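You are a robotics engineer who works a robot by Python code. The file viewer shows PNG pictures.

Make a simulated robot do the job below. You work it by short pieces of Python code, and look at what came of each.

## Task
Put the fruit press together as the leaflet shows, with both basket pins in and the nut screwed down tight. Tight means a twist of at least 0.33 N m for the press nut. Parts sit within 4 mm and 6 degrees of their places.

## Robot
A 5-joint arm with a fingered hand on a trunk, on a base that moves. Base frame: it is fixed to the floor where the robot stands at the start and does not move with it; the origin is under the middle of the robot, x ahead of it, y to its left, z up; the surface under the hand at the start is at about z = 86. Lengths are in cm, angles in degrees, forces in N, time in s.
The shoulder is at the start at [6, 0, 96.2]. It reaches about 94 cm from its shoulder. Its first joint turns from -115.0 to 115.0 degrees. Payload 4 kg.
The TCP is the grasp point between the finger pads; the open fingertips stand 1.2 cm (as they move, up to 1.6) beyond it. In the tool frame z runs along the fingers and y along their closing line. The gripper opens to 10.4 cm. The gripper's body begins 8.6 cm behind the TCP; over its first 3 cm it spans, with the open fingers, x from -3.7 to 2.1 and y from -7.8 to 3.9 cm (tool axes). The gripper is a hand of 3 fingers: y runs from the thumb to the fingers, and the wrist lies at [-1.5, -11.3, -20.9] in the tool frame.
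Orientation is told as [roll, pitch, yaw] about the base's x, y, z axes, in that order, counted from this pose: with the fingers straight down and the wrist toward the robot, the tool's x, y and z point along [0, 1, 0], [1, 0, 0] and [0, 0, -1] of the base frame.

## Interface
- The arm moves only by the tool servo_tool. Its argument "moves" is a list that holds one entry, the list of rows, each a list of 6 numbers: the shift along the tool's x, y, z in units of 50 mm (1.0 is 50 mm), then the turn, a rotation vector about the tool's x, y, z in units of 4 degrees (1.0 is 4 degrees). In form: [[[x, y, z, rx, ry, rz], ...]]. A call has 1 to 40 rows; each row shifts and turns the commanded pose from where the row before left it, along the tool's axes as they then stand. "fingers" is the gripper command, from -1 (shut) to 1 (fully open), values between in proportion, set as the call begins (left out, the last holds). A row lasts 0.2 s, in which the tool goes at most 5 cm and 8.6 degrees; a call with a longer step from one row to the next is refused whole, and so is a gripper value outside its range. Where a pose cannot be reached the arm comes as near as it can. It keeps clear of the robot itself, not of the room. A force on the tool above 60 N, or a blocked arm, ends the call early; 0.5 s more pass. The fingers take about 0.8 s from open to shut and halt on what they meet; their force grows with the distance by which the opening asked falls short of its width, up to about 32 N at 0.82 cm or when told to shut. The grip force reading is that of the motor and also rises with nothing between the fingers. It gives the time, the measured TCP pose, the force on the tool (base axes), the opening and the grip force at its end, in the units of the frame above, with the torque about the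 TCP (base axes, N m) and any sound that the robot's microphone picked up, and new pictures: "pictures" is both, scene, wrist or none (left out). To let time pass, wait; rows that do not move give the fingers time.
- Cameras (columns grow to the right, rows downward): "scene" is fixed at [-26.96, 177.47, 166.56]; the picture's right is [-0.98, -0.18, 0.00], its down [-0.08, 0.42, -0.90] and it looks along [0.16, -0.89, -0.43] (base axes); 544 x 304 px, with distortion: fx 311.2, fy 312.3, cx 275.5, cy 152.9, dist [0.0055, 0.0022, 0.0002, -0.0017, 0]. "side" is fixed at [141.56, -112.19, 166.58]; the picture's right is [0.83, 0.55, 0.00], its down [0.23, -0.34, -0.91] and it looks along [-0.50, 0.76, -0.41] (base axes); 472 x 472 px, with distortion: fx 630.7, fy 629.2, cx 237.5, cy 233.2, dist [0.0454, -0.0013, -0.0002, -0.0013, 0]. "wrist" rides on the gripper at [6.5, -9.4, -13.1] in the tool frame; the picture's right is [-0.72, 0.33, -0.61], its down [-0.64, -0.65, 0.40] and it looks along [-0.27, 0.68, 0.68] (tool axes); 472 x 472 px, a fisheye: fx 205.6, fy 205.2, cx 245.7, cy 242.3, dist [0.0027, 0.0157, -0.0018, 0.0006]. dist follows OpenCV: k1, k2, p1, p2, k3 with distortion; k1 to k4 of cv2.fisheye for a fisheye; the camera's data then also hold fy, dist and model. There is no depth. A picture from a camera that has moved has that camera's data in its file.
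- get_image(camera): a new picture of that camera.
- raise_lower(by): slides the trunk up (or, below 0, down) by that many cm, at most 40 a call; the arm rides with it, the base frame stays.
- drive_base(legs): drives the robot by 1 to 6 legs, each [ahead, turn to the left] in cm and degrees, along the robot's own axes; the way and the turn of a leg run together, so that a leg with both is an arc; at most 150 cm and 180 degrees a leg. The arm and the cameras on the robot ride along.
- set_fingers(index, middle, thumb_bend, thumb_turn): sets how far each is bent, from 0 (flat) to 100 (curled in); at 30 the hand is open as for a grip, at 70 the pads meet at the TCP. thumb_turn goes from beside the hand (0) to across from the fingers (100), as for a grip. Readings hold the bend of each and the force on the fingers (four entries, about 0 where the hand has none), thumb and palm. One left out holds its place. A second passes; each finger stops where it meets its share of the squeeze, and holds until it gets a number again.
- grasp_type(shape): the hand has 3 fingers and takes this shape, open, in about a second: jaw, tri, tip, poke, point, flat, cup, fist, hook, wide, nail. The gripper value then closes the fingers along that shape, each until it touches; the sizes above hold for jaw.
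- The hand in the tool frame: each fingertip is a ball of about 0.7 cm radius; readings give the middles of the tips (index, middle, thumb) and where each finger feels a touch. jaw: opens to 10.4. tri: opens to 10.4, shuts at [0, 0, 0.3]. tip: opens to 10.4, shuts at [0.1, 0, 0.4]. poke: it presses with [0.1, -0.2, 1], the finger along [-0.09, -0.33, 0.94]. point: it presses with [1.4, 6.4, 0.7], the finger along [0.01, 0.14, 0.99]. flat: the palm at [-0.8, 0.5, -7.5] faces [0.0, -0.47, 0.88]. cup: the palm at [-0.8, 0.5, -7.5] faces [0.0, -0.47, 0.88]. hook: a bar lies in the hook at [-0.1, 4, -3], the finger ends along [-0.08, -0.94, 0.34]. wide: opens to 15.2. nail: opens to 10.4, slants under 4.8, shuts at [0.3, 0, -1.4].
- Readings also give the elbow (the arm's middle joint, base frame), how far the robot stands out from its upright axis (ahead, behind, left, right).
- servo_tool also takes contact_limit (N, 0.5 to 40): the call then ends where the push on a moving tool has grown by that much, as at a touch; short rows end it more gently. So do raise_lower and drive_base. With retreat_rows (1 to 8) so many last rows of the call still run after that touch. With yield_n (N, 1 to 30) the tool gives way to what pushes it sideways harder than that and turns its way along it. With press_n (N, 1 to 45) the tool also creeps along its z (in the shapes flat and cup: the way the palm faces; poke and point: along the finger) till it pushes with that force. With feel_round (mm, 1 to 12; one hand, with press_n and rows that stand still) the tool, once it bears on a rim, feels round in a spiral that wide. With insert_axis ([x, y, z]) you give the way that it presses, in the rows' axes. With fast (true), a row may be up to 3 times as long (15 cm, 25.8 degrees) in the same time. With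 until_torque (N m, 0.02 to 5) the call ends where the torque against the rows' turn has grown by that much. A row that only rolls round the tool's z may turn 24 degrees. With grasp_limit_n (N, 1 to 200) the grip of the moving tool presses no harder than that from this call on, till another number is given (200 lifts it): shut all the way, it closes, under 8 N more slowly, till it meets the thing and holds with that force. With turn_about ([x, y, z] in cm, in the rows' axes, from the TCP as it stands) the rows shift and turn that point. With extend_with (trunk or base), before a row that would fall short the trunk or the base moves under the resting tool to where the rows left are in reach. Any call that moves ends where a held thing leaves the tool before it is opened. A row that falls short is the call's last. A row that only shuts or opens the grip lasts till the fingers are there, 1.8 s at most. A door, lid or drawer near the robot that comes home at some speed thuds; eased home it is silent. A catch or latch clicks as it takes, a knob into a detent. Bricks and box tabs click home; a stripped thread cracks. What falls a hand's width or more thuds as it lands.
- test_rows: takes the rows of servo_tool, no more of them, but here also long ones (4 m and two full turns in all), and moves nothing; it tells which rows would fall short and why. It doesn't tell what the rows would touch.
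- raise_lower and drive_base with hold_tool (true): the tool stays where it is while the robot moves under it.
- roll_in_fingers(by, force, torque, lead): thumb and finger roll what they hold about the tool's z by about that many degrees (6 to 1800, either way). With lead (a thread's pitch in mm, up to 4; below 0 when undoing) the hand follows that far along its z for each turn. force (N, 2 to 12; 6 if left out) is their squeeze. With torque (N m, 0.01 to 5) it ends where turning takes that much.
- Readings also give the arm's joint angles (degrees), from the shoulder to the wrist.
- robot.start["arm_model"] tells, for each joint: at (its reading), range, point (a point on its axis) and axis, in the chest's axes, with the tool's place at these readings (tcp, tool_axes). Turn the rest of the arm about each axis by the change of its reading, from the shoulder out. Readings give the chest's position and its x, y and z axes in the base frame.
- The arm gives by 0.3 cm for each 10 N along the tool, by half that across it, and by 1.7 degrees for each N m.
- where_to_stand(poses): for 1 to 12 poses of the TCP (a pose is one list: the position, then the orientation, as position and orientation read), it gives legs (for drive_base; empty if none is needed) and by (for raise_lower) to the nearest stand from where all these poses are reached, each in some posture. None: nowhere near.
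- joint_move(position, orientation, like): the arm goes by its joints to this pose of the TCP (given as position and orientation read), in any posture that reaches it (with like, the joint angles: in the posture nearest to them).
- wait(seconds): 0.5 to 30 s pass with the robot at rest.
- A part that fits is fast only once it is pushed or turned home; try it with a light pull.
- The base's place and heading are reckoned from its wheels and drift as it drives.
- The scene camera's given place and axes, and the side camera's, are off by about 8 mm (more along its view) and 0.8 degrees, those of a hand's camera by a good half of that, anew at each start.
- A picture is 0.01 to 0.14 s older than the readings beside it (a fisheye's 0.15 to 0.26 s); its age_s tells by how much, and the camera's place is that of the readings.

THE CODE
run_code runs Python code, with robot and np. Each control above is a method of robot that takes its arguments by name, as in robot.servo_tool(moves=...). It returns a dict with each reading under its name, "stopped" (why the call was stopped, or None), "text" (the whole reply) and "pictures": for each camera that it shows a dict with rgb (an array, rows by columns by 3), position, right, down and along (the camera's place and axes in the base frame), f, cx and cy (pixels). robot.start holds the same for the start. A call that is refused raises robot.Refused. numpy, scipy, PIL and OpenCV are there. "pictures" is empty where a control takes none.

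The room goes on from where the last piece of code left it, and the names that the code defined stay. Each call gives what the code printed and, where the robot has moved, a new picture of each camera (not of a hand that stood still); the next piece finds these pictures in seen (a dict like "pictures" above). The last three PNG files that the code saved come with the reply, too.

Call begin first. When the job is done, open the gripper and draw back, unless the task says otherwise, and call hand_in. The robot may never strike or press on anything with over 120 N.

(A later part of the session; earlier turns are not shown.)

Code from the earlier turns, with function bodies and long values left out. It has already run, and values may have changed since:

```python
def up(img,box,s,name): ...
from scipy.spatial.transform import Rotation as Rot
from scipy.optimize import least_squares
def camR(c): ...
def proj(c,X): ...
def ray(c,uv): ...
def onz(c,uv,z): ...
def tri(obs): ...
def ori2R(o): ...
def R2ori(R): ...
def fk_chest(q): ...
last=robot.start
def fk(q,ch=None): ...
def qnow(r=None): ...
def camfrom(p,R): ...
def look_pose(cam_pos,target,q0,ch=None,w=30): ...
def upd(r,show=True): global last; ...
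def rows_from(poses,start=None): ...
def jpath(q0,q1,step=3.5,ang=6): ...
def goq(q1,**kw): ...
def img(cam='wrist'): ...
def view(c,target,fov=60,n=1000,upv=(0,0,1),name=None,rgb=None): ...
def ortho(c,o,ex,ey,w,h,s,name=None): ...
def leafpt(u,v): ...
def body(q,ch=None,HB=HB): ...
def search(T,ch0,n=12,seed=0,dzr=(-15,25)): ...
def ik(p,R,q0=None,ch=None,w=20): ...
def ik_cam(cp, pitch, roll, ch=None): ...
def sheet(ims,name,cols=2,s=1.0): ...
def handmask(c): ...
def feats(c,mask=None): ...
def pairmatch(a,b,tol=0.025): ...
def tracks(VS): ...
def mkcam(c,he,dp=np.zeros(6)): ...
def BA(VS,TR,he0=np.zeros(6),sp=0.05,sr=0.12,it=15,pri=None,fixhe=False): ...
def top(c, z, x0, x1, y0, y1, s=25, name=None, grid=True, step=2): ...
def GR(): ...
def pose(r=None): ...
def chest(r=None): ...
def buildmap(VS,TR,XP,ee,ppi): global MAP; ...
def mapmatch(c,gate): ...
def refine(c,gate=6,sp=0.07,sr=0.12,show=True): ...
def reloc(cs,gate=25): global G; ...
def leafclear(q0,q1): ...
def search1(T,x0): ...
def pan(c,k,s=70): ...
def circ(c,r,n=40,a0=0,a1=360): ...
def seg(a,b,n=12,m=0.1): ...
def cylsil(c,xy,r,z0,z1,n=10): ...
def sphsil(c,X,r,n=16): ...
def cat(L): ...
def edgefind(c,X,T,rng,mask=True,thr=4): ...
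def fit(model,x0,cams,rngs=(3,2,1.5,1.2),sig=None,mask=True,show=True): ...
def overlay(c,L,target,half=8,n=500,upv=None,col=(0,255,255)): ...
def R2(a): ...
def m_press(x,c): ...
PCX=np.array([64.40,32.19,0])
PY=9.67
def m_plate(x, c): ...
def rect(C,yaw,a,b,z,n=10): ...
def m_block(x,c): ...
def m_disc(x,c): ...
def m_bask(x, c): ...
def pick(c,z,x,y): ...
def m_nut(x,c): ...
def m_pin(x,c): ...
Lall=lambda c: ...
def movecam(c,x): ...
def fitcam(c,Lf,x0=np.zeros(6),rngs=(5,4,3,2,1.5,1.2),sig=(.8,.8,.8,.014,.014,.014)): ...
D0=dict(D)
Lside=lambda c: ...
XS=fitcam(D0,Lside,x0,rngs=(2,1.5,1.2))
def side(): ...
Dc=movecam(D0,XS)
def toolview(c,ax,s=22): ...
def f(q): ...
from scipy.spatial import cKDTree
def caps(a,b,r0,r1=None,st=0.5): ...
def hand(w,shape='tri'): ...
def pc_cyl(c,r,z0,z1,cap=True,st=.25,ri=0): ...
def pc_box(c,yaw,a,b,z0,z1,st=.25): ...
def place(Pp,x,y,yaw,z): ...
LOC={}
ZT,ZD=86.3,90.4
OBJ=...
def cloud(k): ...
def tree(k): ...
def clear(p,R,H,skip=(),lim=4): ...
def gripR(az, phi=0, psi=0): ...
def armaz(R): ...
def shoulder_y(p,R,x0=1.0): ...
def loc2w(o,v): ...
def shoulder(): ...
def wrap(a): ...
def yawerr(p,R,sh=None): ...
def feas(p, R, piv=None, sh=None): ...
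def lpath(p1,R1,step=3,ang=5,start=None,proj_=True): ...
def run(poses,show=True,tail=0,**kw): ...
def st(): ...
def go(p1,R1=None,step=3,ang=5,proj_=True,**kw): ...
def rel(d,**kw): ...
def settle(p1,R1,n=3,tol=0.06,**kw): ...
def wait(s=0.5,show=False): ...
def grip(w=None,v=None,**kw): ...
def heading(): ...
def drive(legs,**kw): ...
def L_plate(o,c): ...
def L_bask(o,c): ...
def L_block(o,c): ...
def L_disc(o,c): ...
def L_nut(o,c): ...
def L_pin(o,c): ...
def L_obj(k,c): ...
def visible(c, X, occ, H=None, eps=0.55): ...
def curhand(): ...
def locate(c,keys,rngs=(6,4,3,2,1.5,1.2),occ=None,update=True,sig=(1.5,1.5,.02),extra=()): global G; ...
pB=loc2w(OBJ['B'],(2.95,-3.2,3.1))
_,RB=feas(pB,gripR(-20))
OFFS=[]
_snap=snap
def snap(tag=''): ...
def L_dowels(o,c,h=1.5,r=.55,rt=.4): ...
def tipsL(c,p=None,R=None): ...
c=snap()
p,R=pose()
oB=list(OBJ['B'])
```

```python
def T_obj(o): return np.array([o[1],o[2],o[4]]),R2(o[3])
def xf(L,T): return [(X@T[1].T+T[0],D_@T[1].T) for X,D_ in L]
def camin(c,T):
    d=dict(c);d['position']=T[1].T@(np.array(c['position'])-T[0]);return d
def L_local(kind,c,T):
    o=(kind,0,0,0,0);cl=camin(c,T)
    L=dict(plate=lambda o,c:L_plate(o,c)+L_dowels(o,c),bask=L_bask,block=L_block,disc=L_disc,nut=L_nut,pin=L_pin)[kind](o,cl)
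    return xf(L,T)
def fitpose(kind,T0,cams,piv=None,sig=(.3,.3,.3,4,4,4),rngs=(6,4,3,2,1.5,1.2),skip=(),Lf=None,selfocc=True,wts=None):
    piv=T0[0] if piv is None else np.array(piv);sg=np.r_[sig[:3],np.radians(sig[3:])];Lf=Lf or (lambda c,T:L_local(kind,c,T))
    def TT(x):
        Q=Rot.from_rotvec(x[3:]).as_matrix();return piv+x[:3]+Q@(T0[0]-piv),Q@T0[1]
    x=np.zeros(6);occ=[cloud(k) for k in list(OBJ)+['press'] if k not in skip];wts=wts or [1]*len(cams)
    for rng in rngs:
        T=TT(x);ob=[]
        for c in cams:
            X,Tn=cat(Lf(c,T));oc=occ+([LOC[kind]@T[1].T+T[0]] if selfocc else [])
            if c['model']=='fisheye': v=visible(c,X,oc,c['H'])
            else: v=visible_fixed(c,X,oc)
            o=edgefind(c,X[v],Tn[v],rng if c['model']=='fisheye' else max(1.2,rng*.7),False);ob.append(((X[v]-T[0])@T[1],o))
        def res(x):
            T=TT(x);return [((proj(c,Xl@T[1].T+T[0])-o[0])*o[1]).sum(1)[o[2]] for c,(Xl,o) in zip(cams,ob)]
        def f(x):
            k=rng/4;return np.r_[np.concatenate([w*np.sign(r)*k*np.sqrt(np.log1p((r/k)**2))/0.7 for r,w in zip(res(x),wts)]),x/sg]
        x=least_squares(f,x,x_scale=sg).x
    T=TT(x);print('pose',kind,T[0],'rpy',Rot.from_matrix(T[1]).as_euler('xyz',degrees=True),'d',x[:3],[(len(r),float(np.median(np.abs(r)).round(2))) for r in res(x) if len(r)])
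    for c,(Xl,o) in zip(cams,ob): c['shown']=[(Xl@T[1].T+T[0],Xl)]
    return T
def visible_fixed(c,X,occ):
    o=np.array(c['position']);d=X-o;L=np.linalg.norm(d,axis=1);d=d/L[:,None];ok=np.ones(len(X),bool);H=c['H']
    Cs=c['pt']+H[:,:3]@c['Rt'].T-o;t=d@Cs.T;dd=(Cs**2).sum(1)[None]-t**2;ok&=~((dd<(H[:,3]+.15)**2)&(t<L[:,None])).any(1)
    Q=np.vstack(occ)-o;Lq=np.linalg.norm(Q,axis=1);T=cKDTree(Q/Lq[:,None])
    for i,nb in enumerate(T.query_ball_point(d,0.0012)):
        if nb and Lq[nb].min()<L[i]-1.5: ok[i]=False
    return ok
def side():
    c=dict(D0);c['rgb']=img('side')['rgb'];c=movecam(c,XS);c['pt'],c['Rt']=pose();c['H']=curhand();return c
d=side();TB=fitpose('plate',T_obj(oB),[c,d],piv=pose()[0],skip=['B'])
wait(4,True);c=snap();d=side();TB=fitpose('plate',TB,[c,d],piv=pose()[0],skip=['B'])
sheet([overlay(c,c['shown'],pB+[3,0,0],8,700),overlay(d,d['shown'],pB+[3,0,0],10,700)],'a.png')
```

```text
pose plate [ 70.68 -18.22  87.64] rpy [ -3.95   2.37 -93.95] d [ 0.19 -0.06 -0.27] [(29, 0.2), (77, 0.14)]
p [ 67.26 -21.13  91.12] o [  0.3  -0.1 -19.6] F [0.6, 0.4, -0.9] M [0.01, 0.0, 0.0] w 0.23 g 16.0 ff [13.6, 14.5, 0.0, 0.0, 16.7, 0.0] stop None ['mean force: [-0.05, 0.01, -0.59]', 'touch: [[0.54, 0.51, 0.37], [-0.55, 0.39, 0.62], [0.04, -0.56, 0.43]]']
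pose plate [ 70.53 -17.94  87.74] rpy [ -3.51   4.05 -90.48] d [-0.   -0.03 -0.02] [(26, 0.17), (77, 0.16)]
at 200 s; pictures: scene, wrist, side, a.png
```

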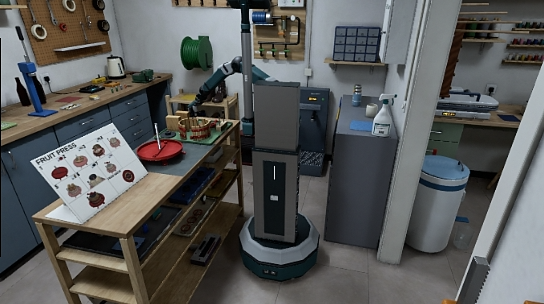

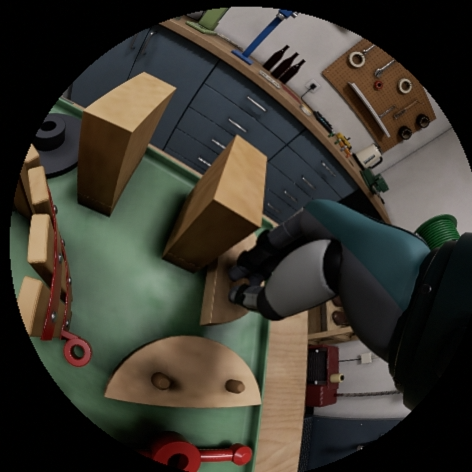

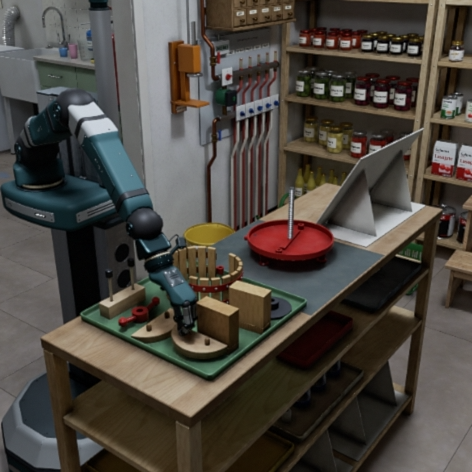

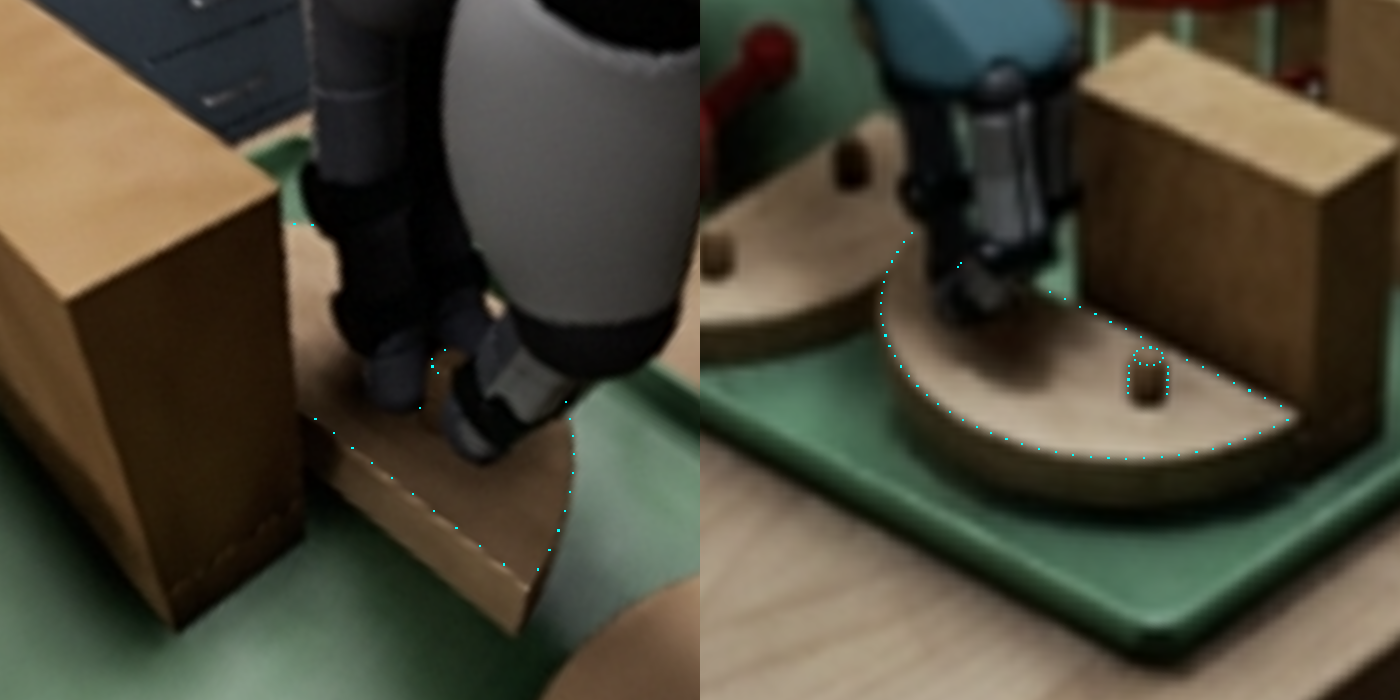

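```python
def inhand(T,pR=None):
    p,R=pR or pose();return R.T@(T[0]-p),R.T@T[1]
def outhand(Th,pR=None):
    p,R=pR or pose();return p+R@Th[0],R@Th[1]
TH=inhand(TB)
rel([0,-0.4,0.3],step=.5)
for i in range(2):
    wait(4,True);print(last['fingertips']);c=snap();d=side();TB=fitpose('plate',outhand(TH),[c,d],piv=pose()[0],skip=['B']);TH=inhand(TB)
```

```text
p [ 67.23 -21.44  91.37] o [  0.4  -0.1 -19.9] F [0.1, -0.2, -1.2] M [-0.01, 0.02, 0.01] w 0.23 g 16.1 ff [13.7, 14.4, 0.0, 0.0, 16.7, 0.0] stop None ['touch: [[0.51, 0.5, 0.39], [-0.53, 0.39, 0.65], [0.23, -0.48, 0.43]]']
p [ 67.22 -21.44  91.35] o [  0.4  -0.1 -19.9] F [0.4, -0.9, -1.0] M [0.01, 0.01, -0.03] w 0.2 g 16.0 ff [11.3, 10.1, 0.0, 0.1, 16.8, 0.0] stop None ['mean force: [0.07, -0.05, -0.82]', 'touch: [[0.56, 0.5, 0.37], [-0.44, 0.41, 0.54], [0.03, -0.52, 0.47]]']
[[0.75, 0.74, 0.4], [-1.01, 0.69, 0.45], [-0.05, -0.98, 0.2]]
pose plate [ 70.7  -18.72  88.04] rpy [ -3.92   2.66 -92.9 ] d [ 0.11 -0.24  0.17] [(37, 0.2), (77, 0.12)]
p [ 67.22 -21.44  91.35] o [  0.4  -0.1 -19.9] F [-0.2, 0.0, -0.5] M [0.0, 0.03, -0.03] w 0.2 g 15.7 ff [11.3, 10.3, 0.1, 0.0, 16.9, 0.1] stop None ['mean force: [0.07, -0.03, -0.87]', 'touch: [[0.48, 0.51, 0.38], [-0.61, 0.4, 0.47], [-0.04, -0.47, 0.45]]']
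[[0.75, 0.74, 0.4], [-1.01, 0.69, 0.45], [-0.05, -0.98, 0.2]]
pose plate [ 70.7  -18.72  88.04] rpy [ -3.93   2.64 -92.92] d [0. 0. 0.] [(38, 0.22), (78, 0.13)]
at 209 s; pictures: scene, wrist, side
```

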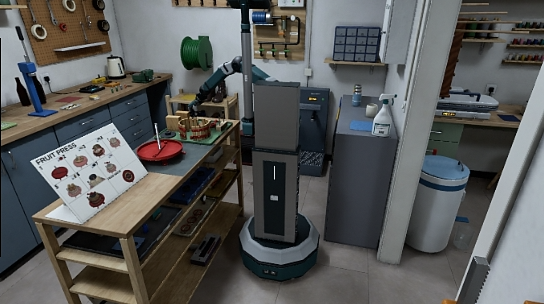

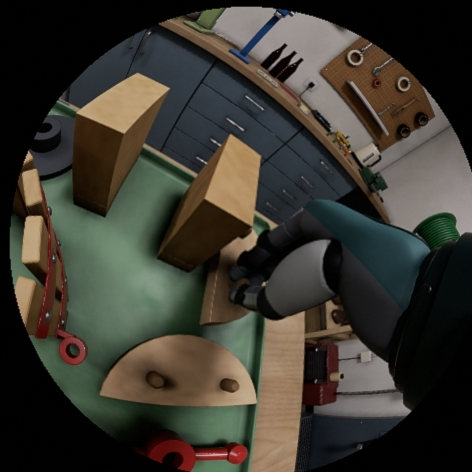

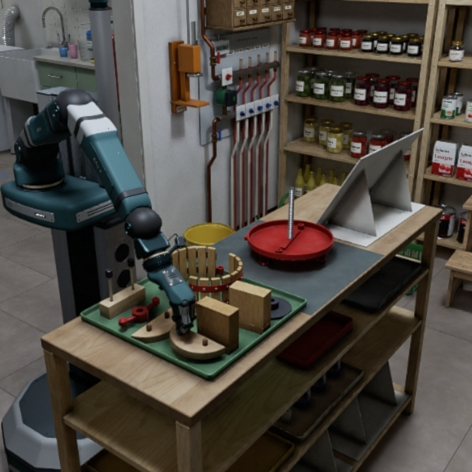

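```python
OBJ.pop('B')
Rv=gripR(-20)
p,R=pose();go([p[0],p[1]-0.3,104.5],Rv,step=1.5)
go([47,-8,104.5],Rv,step=2.5,ang=3)
drive([[-32,0]]);st()
go([45.6,-10,104.5],gripR(-45),step=2.5,ang=3)
c=snap();reloc(c)
print(shoulder(),shoulder_y(np.array([47,22,90]),gripR(-48),3))
```

```text
p [ 67.18 -21.63 104.58] o [  0.3  -0.1 -19.9] F [0.1, -0.1, -1.2] M [-0.01, 0.02, -0.04] w 0.2 g 16.1 ff [11.1, 10.4, 0.0, 0.0, 15.8, 0.0] stop None ['touch: [[0.45, 0.45, 0.39], [-0.47, 0.41, 0.45], [0.03, -0.46, 0.36]]']
p [ 46.97  -8.06 104.3 ] o [ -0.1   0.  -12.2] F [-0.3, -0.5, -1.2] M [0.01, 0.02, 0.02] w 0.2 g 16.2 ff [11.8, 11.8, 0.1, 0.1, 14.4, 0.0] stop None ['touch: [[0.53, 0.44, 0.36], [-0.54, 0.42, 0.57], [0.0, -0.54, 0.39]]']
drive None base [  1.57  39.36 115.07] heading -92.81 shoulder [ 1.27 33.37] ['touch: [[0.47, 0.51, 0.31], [-0.47, 0.29, 0.59], [-0.02, -0.54, 0.38]]']
p [ 48.53  24.38 104.36] o [ -0.1   0.  -12.4] F [-0.8, -0.1, -0.3] M [-0.02, 0.0, 0.01] w 0.2 g 15.6 ff [11.6, 11.8, 0.0, 0.0, 14.3, 0.0] stop None ['mean force: [-0.36, 0.1, -0.76]', 'touch: [[0.54, 0.52, 0.45], [-0.48, 0.43, 0.62], [-0.03, -0.49, 0.42]]']
p [ 45.54 -10.12 104.58] o [  0.    0.2 -45.7] F [0.1, -0.8, -1.1] M [0.04, 0.03, 0.01] w 0.2 g 15.9 ff [11.5, 11.4, 0.1, 0.1, 13.9, 0.0] stop None ['touch: [[0.53, 0.52, 0.41], [-0.55, 0.35, 0.52], [-0.06, -0.52, 0.39]]']
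reloc n 63 inl 51 med 0.49 G [ 0.21 -0.11] 0.26 tcp shift [0.3  0.08 0.  ]
[  1.46  33.33 115.07] 68.4010643452079
at 220 s; pictures: scene, wrist, side
```

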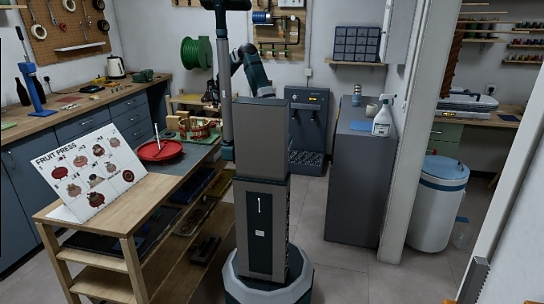

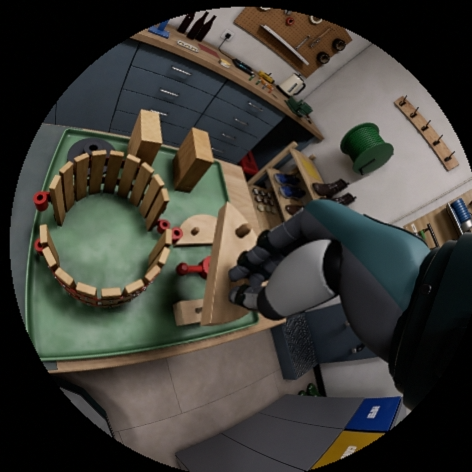

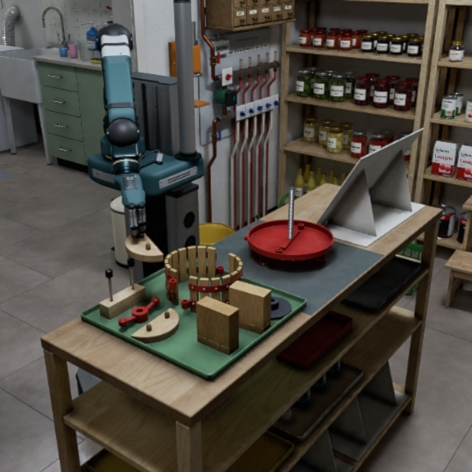

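```python
drive([[-35,0]]);st()
c=snap();reloc(c);locate(c,['press','B1','B2'],extra=[LOC['plate']@outhand(TH)[1].T+outhand(TH)[0]])
go([47,22,96],gripR(-48),step=2);wait()
c=snap();locate(c,['press','B1','B2'],rngs=(2,1.5,1.2),extra=[LOC['plate']@outhand(TH)[1].T+outhand(TH)[0]]);sh0=c['shown']
d=side();TB=fitpose('plate',outhand(TH),[c,d],piv=pose()[0]);TH=inhand(TB)
sheet([overlay(c,c['shown']+sh0,(53,22,92),16,700),overlay(d,d['shown'],(52,22,92),14,700)],'a.png')
```

```text
drive None base [  3.45  74.3  115.12] heading -92.65 shoulder [ 3.17 68.31] ['touch: [[0.67, 0.49, 0.47], [-0.46, 0.54, 0.55], [0.1, -0.36, 0.41]]']
p [ 47.64  25.05 104.51] o [ -0.    0.2 -45.5] F [0.4, 0.5, -1.2] M [0.06, 0.03, 0.01] w 0.06 g 15.8 ff [8.5, 9.4, 0.0, 0.0, 14.4, 0.0] stop None ['mean force: [-0.24, 0.0, -0.92]', 'touch: [[0.56, 0.42, 0.42], [-0.5, 0.54, 0.51], [0.05, -0.46, 0.42]]']
reloc n 35 inl 20 med 0.87 G [0.02 0.05] 0.07 tcp shift [-0.11  0.    0.  ]
locate n 359 med 0.22 shift [-0.15  0.05] yaw -0.03 dz 0.17 tilt [ 0.01 -0.09]
p [46.93 21.89 96.05] o [  0.1  -0.1 -48.3] F [0.5, 0.3, -0.7] M [0.01, 0.01, 0.02] w 0.06 g 15.7 ff [8.6, 9.4, 0.0, 0.0, 14.8, 0.1] stop None ['touch: [[0.61, 0.51, 0.44], [-0.49, 0.5, 0.53], [0.19, -0.47, 0.39]]']
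locate n 320 med 0.2 shift [ 0. -0.] yaw 0.14 dz 0.05 tilt [-0.03 -0.01]
pose plate [51.39 22.58 92.46] rpy [  -6.71    2.53 -123.66] d [ 0.2   0.03 -0.12] [(68, 0.33), (74, 0.14)]
at 225 s; pictures: scene, wrist, side, a.png
```

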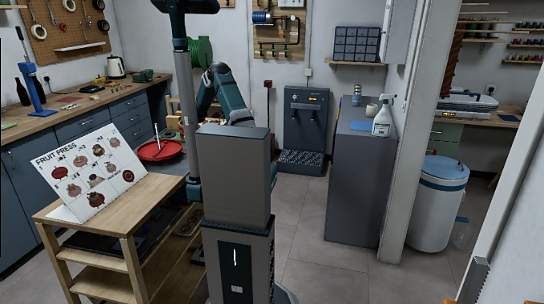

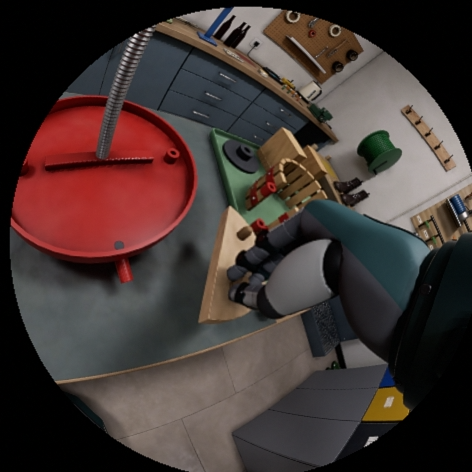

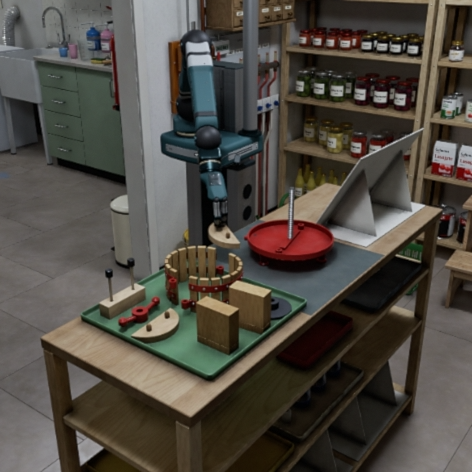

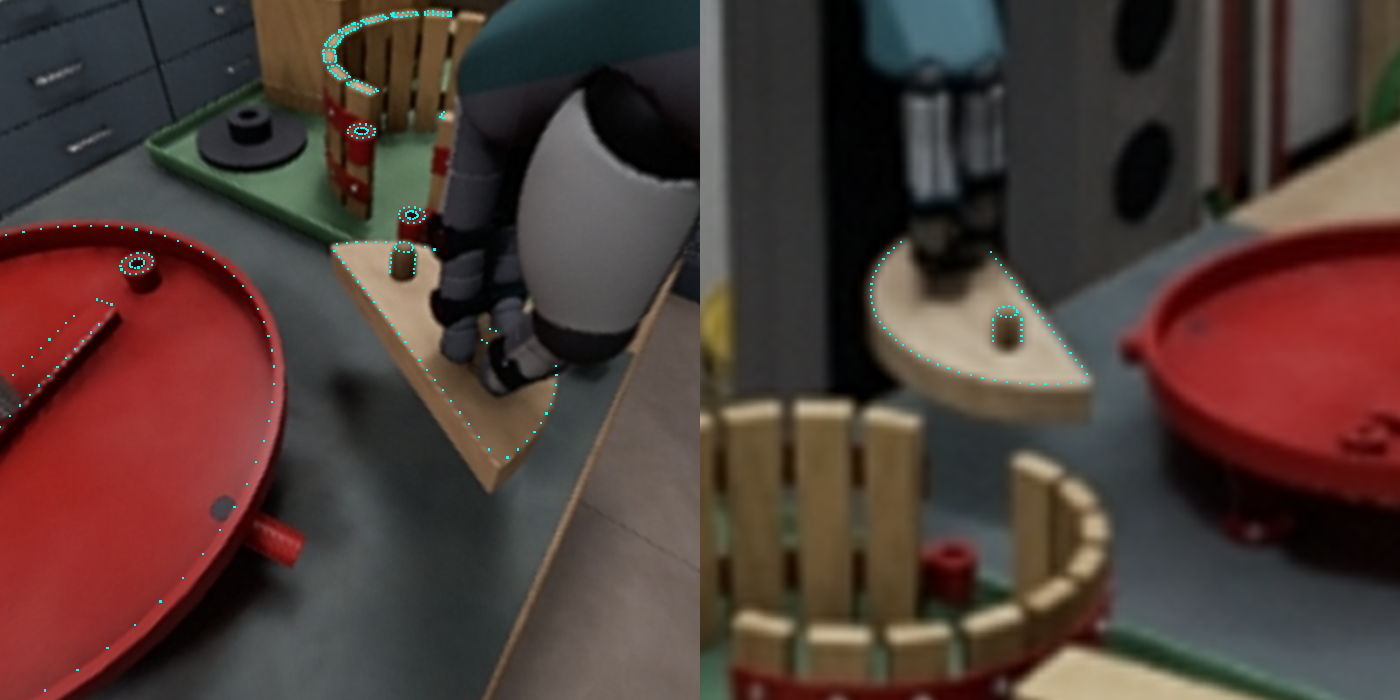

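```python
p,R=pose();go([p[0],p[1],91.2],R,step=1.2)
p,R=pose();go([p[0],p[1],89.2],R,step=.3,contact_limit=3);wait(show=True)
```

```text
p [46.94 21.91 91.15] o [  0.1  -0.1 -48. ] F [0.7, -0.5, -0.9] M [0.02, 0.02, -0.02] w 0.06 g 16.2 ff [8.6, 9.3, 0.0, 0.1, 15.0, 0.0] stop None ['touch: [[0.54, 0.66, 0.4], [-0.5, 0.57, 0.44], [0.14, -0.46, 0.39]]']
p [46.9  21.9  89.29] o [  0.1  -0.2 -48.1] F [-0.5, 0.2, -0.5] M [-0.04, -0.02, 0.04] w 0.09 g 16.0 ff [9.5, 9.4, 0.1, 0.0, 13.0, 0.1] stop None ['touch: [[0.61, 0.5, 0.34], [-0.49, 0.37, 0.51], [0.02, -0.28, 0.28]]']
p [46.89 21.91 89.27] o [  0.1  -0.2 -48. ] F [-0.5, 0.6, -0.8] M [-0.1, -0.04, -0.01] w 0.09 g 16.4 ff [9.6, 9.5, 0.0, 0.0, 12.8, 0.0] stop None ['mean force: [-0.52, 0.38, -0.17]', 'touch: [[0.64, 0.47, 0.41], [-0.52, 0.41, 0.49], [-0.03, -0.31, 0.32]]']
at 229 s; pictures: scene, wrist, side
```

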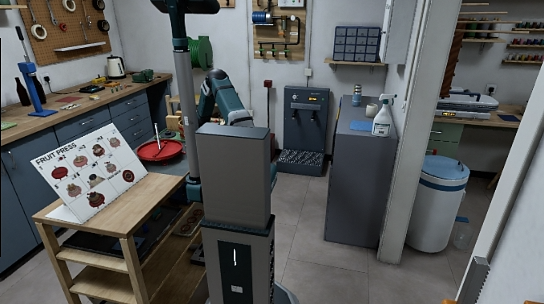

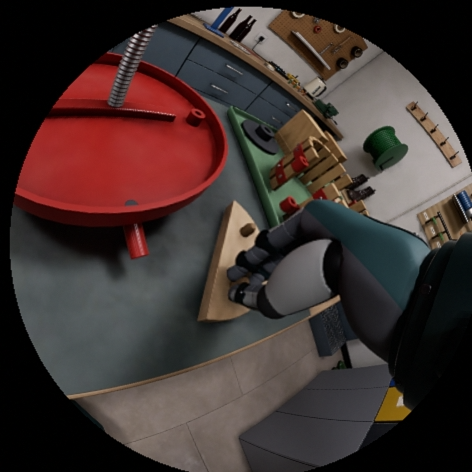

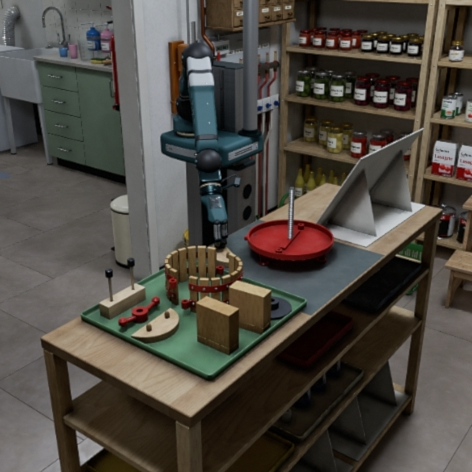

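```python
rel([0,0,-.25],step=.1,contact_limit=2);wait(show=True)
grip(2.4);rel([0,0,6],step=1.5);wait()
c=snap();locate(c,['press','B1','B2'],rngs=(2,1.5,1.2))
T=fitpose('plate',T_obj(('plate',51.3,22.6,-123.7,86.0)),[c],sig=(.4,.4,.1,.05,.05,4))
def setobj(k,kind,T): OBJ[k]=(kind,float(T[0][0]),float(T[0][1]),float(Rot.from_matrix(T[1]).as_euler('xyz',degrees=True)[2]),float(T[0][2]));print(k,np.array(OBJ[k][1:]))
setobj('B','plate',T)
overlay(c,c['shown'],(51,21,88),12,800).save('a.png')
```

```text
p [46.88 22.06 89.02] o [  0.4   0.  -48.5] F [1.2, 0.3, 0.8] M [-0.06, -0.01, 0.0] w 0.09 g 15.9 ff [10.1, 10.0, 0.0, 0.1, 13.0, 0.0] stop None ['touch: [[0.54, 0.53, 0.38], [-0.54, 0.41, 0.58], [0.06, -0.37, 0.35]]']
p [46.87 22.06 89.03] o [  0.4   0.  -48.5] F [-0.5, 0.5, 1.5] M [-0.06, -0.03, 0.0] w 0.09 g 16.0 ff [10.0, 9.9, 0.0, 0.0, 13.2, 0.1] stop None ['mean force: [-0.03, 0.34, 0.46]', 'touch: [[0.62, 0.53, 0.41], [-0.47, 0.43, 0.64], [0.21, -0.32, 0.29]]']
p [46.88 22.05 89.  ] o [  0.4   0.1 -48.5] F [0.0, 0.1, 0.3] M [0.01, -0.03, -0.02] w 2.37 g 0.0 ff [0.0, 0.1, 0.0, 0.0, 0.0, 0.1] stop None ['mean force: [-0.08, 0.02, 0.28]']
   tips [[0.86, 1.93, 0.42], [-0.88, 1.96, 0.48], [0.0, -1.96, 0.31]]
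p [46.91 21.89 94.99] o [  0.4   0.1 -48.5] F [-0.2, 0.2, 0.0] M [0.02, 0.01, -0.03] w 2.35 g 0.1 ff [0.0, 0.1, 0.0, 0.1, 0.0, 0.0] stop None 
locate n 320 med 0.21 shift [0.11 0.08] yaw 0.06 dz 0.11 tilt [-0.07 -0.04]
pose plate [51.55 22.52 85.94] rpy [  -0.      0.   -123.43] d [ 0.25 -0.08 -0.06] [(98, 0.16)]
B [  51.55   22.52 -123.43   85.94]
at 233 s; pictures: scene, wrist, side, a.png
```

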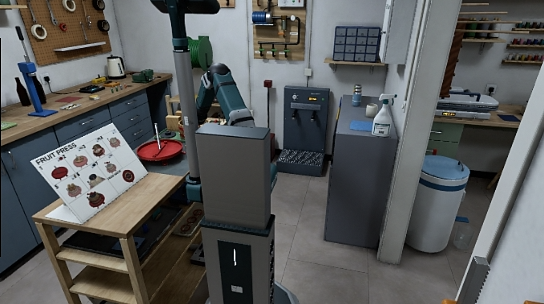

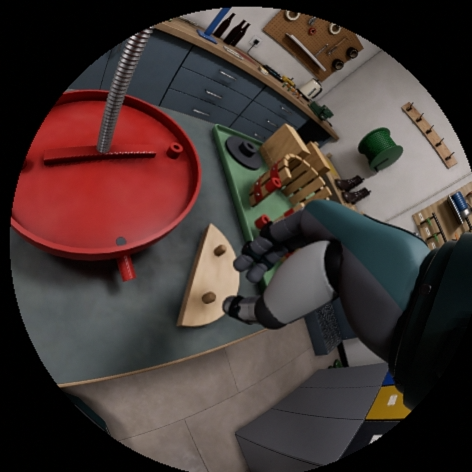

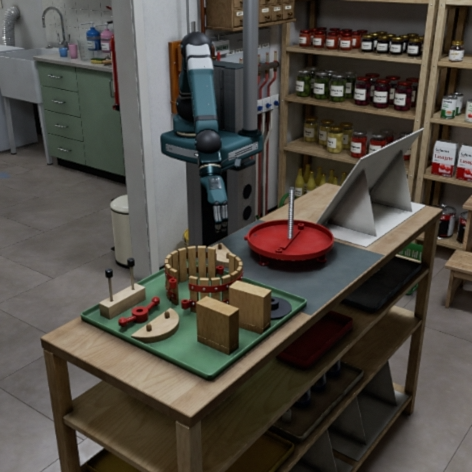

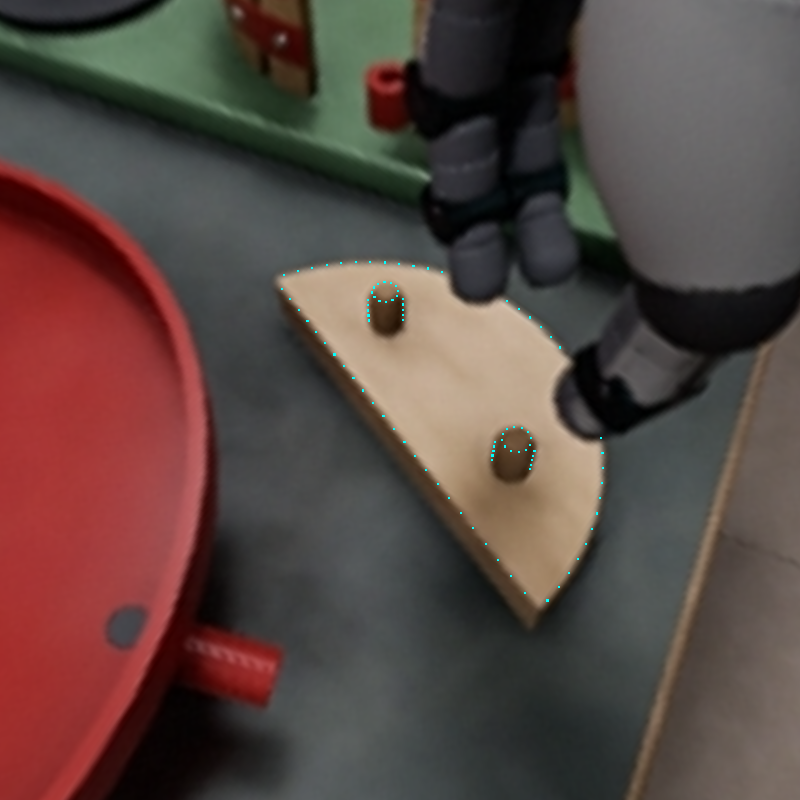

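```python
for phi in (12,20,28):
  for ly in (0,1.5):
    R=gripR(.5,phi);lg=(3.9-0.08*ly,ly,1.65);p=loc2w(OBJ['A'],lg)
    print('phi',phi,'ly',ly,'pick sh',round(shoulder_y(p,R,0)),clear(p,R,hand(7.6,'jaw'),['A'],1.5))
    for off in (2,2.5,3,3.5):
        T=('plate',*(PCX+R2(PY)@[off,0,0])[:2],PY,ZD);R_=R2(9.2)@R;p_=loc2w(T,lg);print('    off',off,round(shoulder_y(p_,R_,2)),clear(p_,R_,hand(6.7,'jaw'),[],2))
TBn=('plate',64.4,32.19,PY+180,ZD)
for az in (0,8,16):
  for phi in (-10,0,10):
    R=gripR(az,phi);p=loc2w(OBJ['B'],(2.95,3.2,3.1));R_=R2(-46.9)@R;p_=loc2w(TBn,(2.95,3.2,3.1))
    print('B',az,phi,round(armaz(R)),round(shoulder_y(p,R,0)),round(shoulder_y(p_,R_,3)),clear(p,R,hand(2.4),['B'],2),clear(p_,R_,hand(2.4),['B'],2))
```

```text
phi 12 ly 0 pick sh -4 {'nut': (0.77, (0.0, -4.4, -1.0))}
    off 2 40 {'press': (-2.72, (-1.6, -6.3, -14.2))}
    off 2.5 40 {'press': (-2.77, (-1.6, -6.3, -14.2))}
    off 3 40 {'press': (-2.73, (-1.6, -6.6, -14.6))}
    off 3.5 40 {'press': (-2.55, (-1.6, -6.6, -14.6))}
phi 12 ly 1.5 pick sh -2 {'nut': (0.38, (0.0, -4.5, 0.3))}
    off 2 41 {'press': (-1.24, (-1.6, -6.3, -14.2))}
    off 2.5 41 {'press': (-1.27, (-1.6, -6.3, -14.2))}
    off 3 41 {'press': (-1.26, (-1.6, -6.6, -14.6))}
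    off 3.5 42 {'press': (-1.19, (-1.6, -6.6, -14.6))}
phi 20 ly 0 pick sh 8 {'B2': (1.38, (6.9, -9.8, -13.8)), 'nut': (0.72, (0.0, -4.4, -1.0))}
    off 2 52 {'press': (-0.79, (-2.6, -5.0, -11.8))}
    off 2.5 52 {'press': (-0.8, (-1.6, -6.3, -14.2))}
    off 3 52 {'press': (-0.76, (-1.6, -6.3, -14.2))}
    off 3.5 52 {'press': (-0.66, (-1.6, -6.6, -14.6))}
phi 20 ly 1.5 pick sh 9 {'B2': (0.95, (6.9, -9.8, -13.8)), 'nut': (0.37, (0.0, -4.5, 0.3))}
    off 2 53 {'press': (0.32, (0.0, -4.1, 0.3))}
    off 2.5 53 {'press': (0.4, (-1.1, 4.7, -0.3))}
    off 3 53 {'press': (0.04, (0.6, 4.1, 0.0))}
    off 3.5 54 {'press': (-0.42, (0.6, 4.1, 0.0))}
phi 28 ly 0 pick sh 19 {'B2': (-0.55, (6.9, -9.8, -13.8)), 'nut': (0.68, (0.0, -4.4, -1.0))}
    off 2 62 {'press': (0.37, (0.0, -4.1, -0.1))}
    off 2.5 63 {'press': (0.41, (-1.1, 4.7, -0.3))}
    off 3 63 {'press': (0.05, (-1.1, 4.4, 0.1))}
    off 3.5 63 {'press': (-0.39, (0.6, 4.1, 0.0))}
phi 28 ly 1.5 pick sh 20 {'B2': (-0.85, (6.9, -9.8, -13.8)), 'nut': (0.37, (0.0, -4.5, 0.3))}
    off 2 64 {'press': (0.32, (0.0, -4.1, 0.3))}
    off 2.5 64 {'press': (0.48, (-1.1, 4.7, -0.3))}
    off 3 64 {'press': (0.02, (0.6, 4.1, -0.4))}
    off 3.5 65 {'press': (-0.44, (0.6, 4.1, -0.4))}
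B 0 -10 13 3 65 {} {'press': (1.13, (0.9, 1.9, 0.4))}
B 0 0 0 17 89 {} {'press': (0.81, (1.0, -1.0, -10.0))}
B 0 10 -13 30 129 {'press': (1.91, (1.0, 3.3, -3.4))} {'press': (-0.9, (1.0, -1.0, -10.0))}
B 8 -10 21 -5 54 {} {'press': (1.11, (0.9, 1.9, 0.4))}
B 8 0 8 9 74 {} {'press': (0.96, (0.9, 1.9, 0.4))}
B 8 10 -5 22 103 {'press': (1.69, (1.0, 3.3, -3.4))} {'press': (-0.72, (1.0, -0.6, -9.8))}
B 16 -10 29 -14 45 {} {'press': (1.1, (0.9, 1.9, 0.4))}
B 16 0 16 1 62 {'press': (1.94, (1.0, 3.3, -3.4))} {'press': (0.94, (0.9, 1.9, 0.4))}
B 16 10 3 15 85 {'press': (1.57, (1.0, 3.3, -3.4))} {'press': (-0.61, (1.0, -0.1, -9.6))}
at 233 s; pictures: none, as the robot has not moved
```

```python
p,R=pose();go([p[0],p[1],112],R)
def drive_to(y):
    h=np.radians(heading());drive([[(y-shoulder()[1])/np.sin(h),0]])
go([47,45,114],gripR(-28))
drive_to(21.5)
pA=loc2w(OBJ['A'],(2.95,3.2,3.15));RA=gripR(-20,10)
go(pA+[0,0,16],RA);wait();c=snap();reloc(c);locate(c,['A','K1','K2','nut','B1','B2','disc','holder'])
_,RA=feas(pA,RA);print(R2ori(RA),clear(pA,RA,hand(2.4),['A']))
go(pA+[0,0,2],RA,step=2);wait();c=snap();locate(c,['A','K1','K2','nut','B1','B2'],rngs=(2,1.5,1.2));st()
overlay(c,c['shown']+tipsL(c),pA,9,800).save('a.png')
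```

```text
p [ 47.07  22.09 112.02] o [  0.4   0.1 -48.4] F [0.4, -0.4, -0.2] M [-0.02, 0.01, 0.0] w 2.38 g 0.1 ff [0.1, 0.0, 0.0, 0.0, 0.0, 0.1] stop None 
p [ 47.27  45.   113.95] o [  0.2  -0.1 -30.1] F [0.1, -0.3, -0.8] M [-0.03, -0.02, 0.0] w 2.38 g 0.0 ff [0.0, 0.1, 0.1, 0.1, 0.0, 0.0] stop None 
drive None base [  1.24  27.92 115.16] heading -92.96 shoulder [ 0.93 21.93] []
p [ 58.52 -16.05 105.44] o [ -9.9  -0.1 -20.9] F [-0.1, 0.3, -0.1] M [0.0, -0.03, 0.0] w 2.38 g 0.1 ff [0.1, 0.1, 0.0, 0.0, 0.0, 0.0] stop None 
reloc n 61 inl 45 med 0.49 G [-0.08  0.17] 0.2 tcp shift [-0.13  0.1   0.  ]
locate n 608 med 0.17 shift [ 0.09 -0.03] yaw 0.01 dz -0.06 tilt [0.02 0.13]
[-10.     0.   -20.93] {'B1': (3.85, (1.0, -1.0, -10.0)), 'B2': (1.69, (0.3, -3.4, -5.6)), 'nut': (2.88, (0.0, -1.9, 0.3))}
p [ 58.63 -16.08  91.39] o [ -9.9   0.  -20.9] F [0.4, 0.3, -0.4] M [0.01, 0.0, -0.01] w 2.38 g 0.1 ff [0.1, 0.0, 0.0, 0.0, 0.0, 0.0] stop None 
locate n 378 med 0.28 shift [-0.03 -0.12] yaw -0.04 dz -0.05 tilt [-0.    0.08]
p [ 58.58 -16.18  91.44] o [ -9.9  -0.1 -20.9] F [-0.5, 0.3, -0.7] M [-0.01, -0.01, -0.02] w 2.38 g 0.1 ff [0.0, 0.0, 0.0, 0.1, 0.1, 0.0] stop None ['mean force: [-0.15, 0.02, -0.14]']
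at 246 s; pictures: scene, wrist, side, a.png
```

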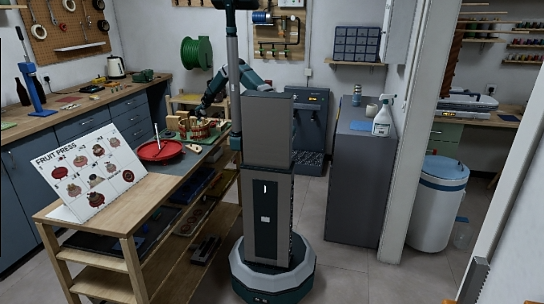

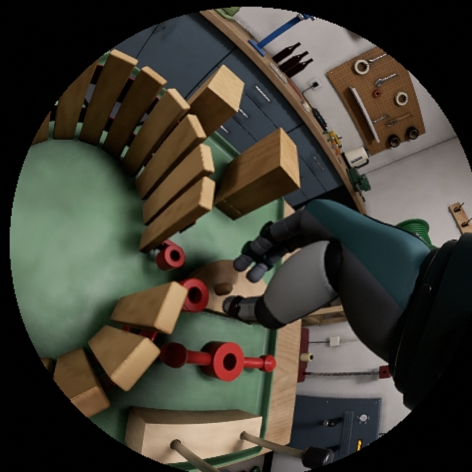

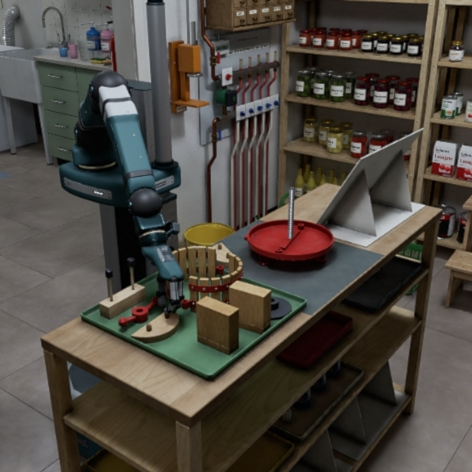

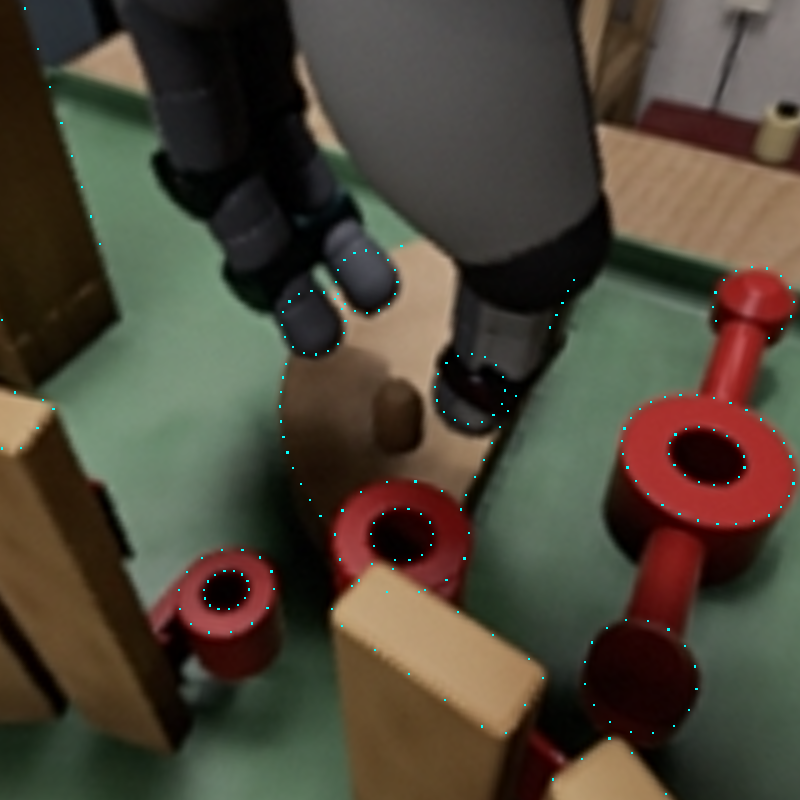

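```python
pg=pA+R2(-21)@[0,0.07,0]
go([pg[0],pg[1],89.3],RA,step=0.25,contact_limit=2.0);wait(show=True);print(pg)
grip(v=-1,grasp_limit_n=14);wait(show=True);print(last['fingertips'])
TH=inhand(T_obj(OBJ['A']));OBJ.pop('A')
rel([0,0,1.8],step=0.5);wait(1,show=True);print(last['fingertips'])
for i in range(2):
    c=snap();d=side();TB=fitpose('plate',outhand(TH),[c,d],piv=pose()[0],sig=(.3,.3,.3,8,8,4));TH=inhand(TB)
    if i==0: wait(3,True)
sheet([overlay(c,c['shown'],pA+[0,-3,0],8,700),overlay(d,d['shown'],pA+[0,-3,0],10,700)],'a.png')
```

```text
p [ 58.87 -16.14  89.66] o [-10.    0.  -20.8] F [0.1, 0.0, 0.8] M [0.03, -0.03, 0.01] w 2.37 g 0.1 ff [1.0, 0.1, 0.1, 0.0, 0.0, 0.0] stop stopped in row 9: the force on the tool changed by as much as was asked; the commanded pose now lies on the row's line, as far along as the tool got ['touch: [[1.26, 2.05, 1.17], -, -]', "stopped in row 9: the force on the tool changed by as much as was asked; the commanded pose now lies on the row's line, as far along as the tool got"]
p [ 58.87 -16.13  89.65] o [-10.    0.  -20.8] F [0.4, 0.0, 1.5] M [0.01, 0.02, 0.04] w 2.38 g 0.1 ff [0.7, 0.0, 0.1, 0.0, 0.0, 0.0] stop None ['mean force: [0.63, 0.41, 1.0]', 'touch: [[1.32, 2.0, 1.22], -, -]']
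[ 58.73 -16.06  89.45]
p [ 58.87 -16.16  89.69] o [-10.    0.  -20.8] F [0.0, -0.6, 2.0] M [0.01, -0.05, 0.02] w 0.19 g 9.9 ff [3.6, 0.7, 0.1, 0.0, 3.0, 0.0] stop None ['mean force: [0.08, -0.23, 1.15]', 'touch: [[1.09, 0.49, 1.0], [-0.43, 0.1, 0.37], [0.01, -0.94, 0.45]]']
   tips [[0.88, 0.52, 0.49], [-0.93, 0.58, 0.37], [-0.03, -1.45, 0.41]]
p [ 58.87 -16.14  89.64] o [-10.    0.  -20.8] F [0.6, -0.2, 0.6] M [-0.03, -0.02, -0.01] w 0.4 g 9.8 ff [5.7, 5.2, 0.1, 0.1, 8.0, 0.0] stop None ['mean force: [0.08, 0.08, 0.88]', 'touch: [[0.57, 0.33, 0.67], [-0.49, 0.21, 0.48], [0.11, -0.56, 0.29]]']
[[0.87, 0.66, 0.41], [-0.81, 0.51, 0.31], [0.01, -1.21, 0.31]]
p [ 58.88 -16.09  91.59] o [ -9.9   0.  -20.8] F [-0.1, 0.2, -0.3] M [0.06, 0.03, 0.0] w 0.45 g 10.2 ff [5.4, 4.8, 0.0, 0.1, 7.9, 0.0] stop None ['touch: [[0.68, 0.35, 0.51], [-0.43, 0.36, 0.49], [0.13, -0.55, 0.35]]']
p [ 58.88 -16.1   91.57] o [ -9.9   0.1 -20.8] F [0.2, 0.4, 0.5] M [0.02, 0.01, -0.01] w 0.45 g 9.6 ff [5.4, 4.7, 0.0, 0.0, 7.9, 0.1] stop None ['mean force: [0.09, 0.32, -0.71]', 'touch: [[0.6, 0.33, 0.48], [-0.44, 0.31, 0.4], [0.1, -0.57, 0.3]]']
[[0.87, 0.66, 0.41], [-0.92, 0.47, 0.41], [0.0, -1.11, 0.19]]
pose plate [ 55.59 -18.72  87.96] rpy [ 9.59  5.44 -0.14] d [ 0.18 -0.04 -0.1 ] [(35, 0.34), (75, 0.15)]
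p [ 58.88 -16.1   91.57] o [ -9.9   0.1 -20.8] F [-0.3, 0.4, -0.9] M [0.02, -0.01, -0.04] w 0.45 g 9.6 ff [5.4, 4.7, 0.0, 0.0, 8.0, 0.0] stop None ['mean force: [-0.05, -0.09, -0.74]', 'touch: [[0.69, 0.42, 0.46], [-0.36, 0.27, 0.4], [0.0, -0.62, 0.31]]']
pose plate [ 55.54 -18.63  88.01] rpy [10.7   5.81 -0.11] d [-0.02  0.01  0.08] [(46, 0.16), (74, 0.16)]
at 256 s; pictures: scene, wrist, side, a.png
```

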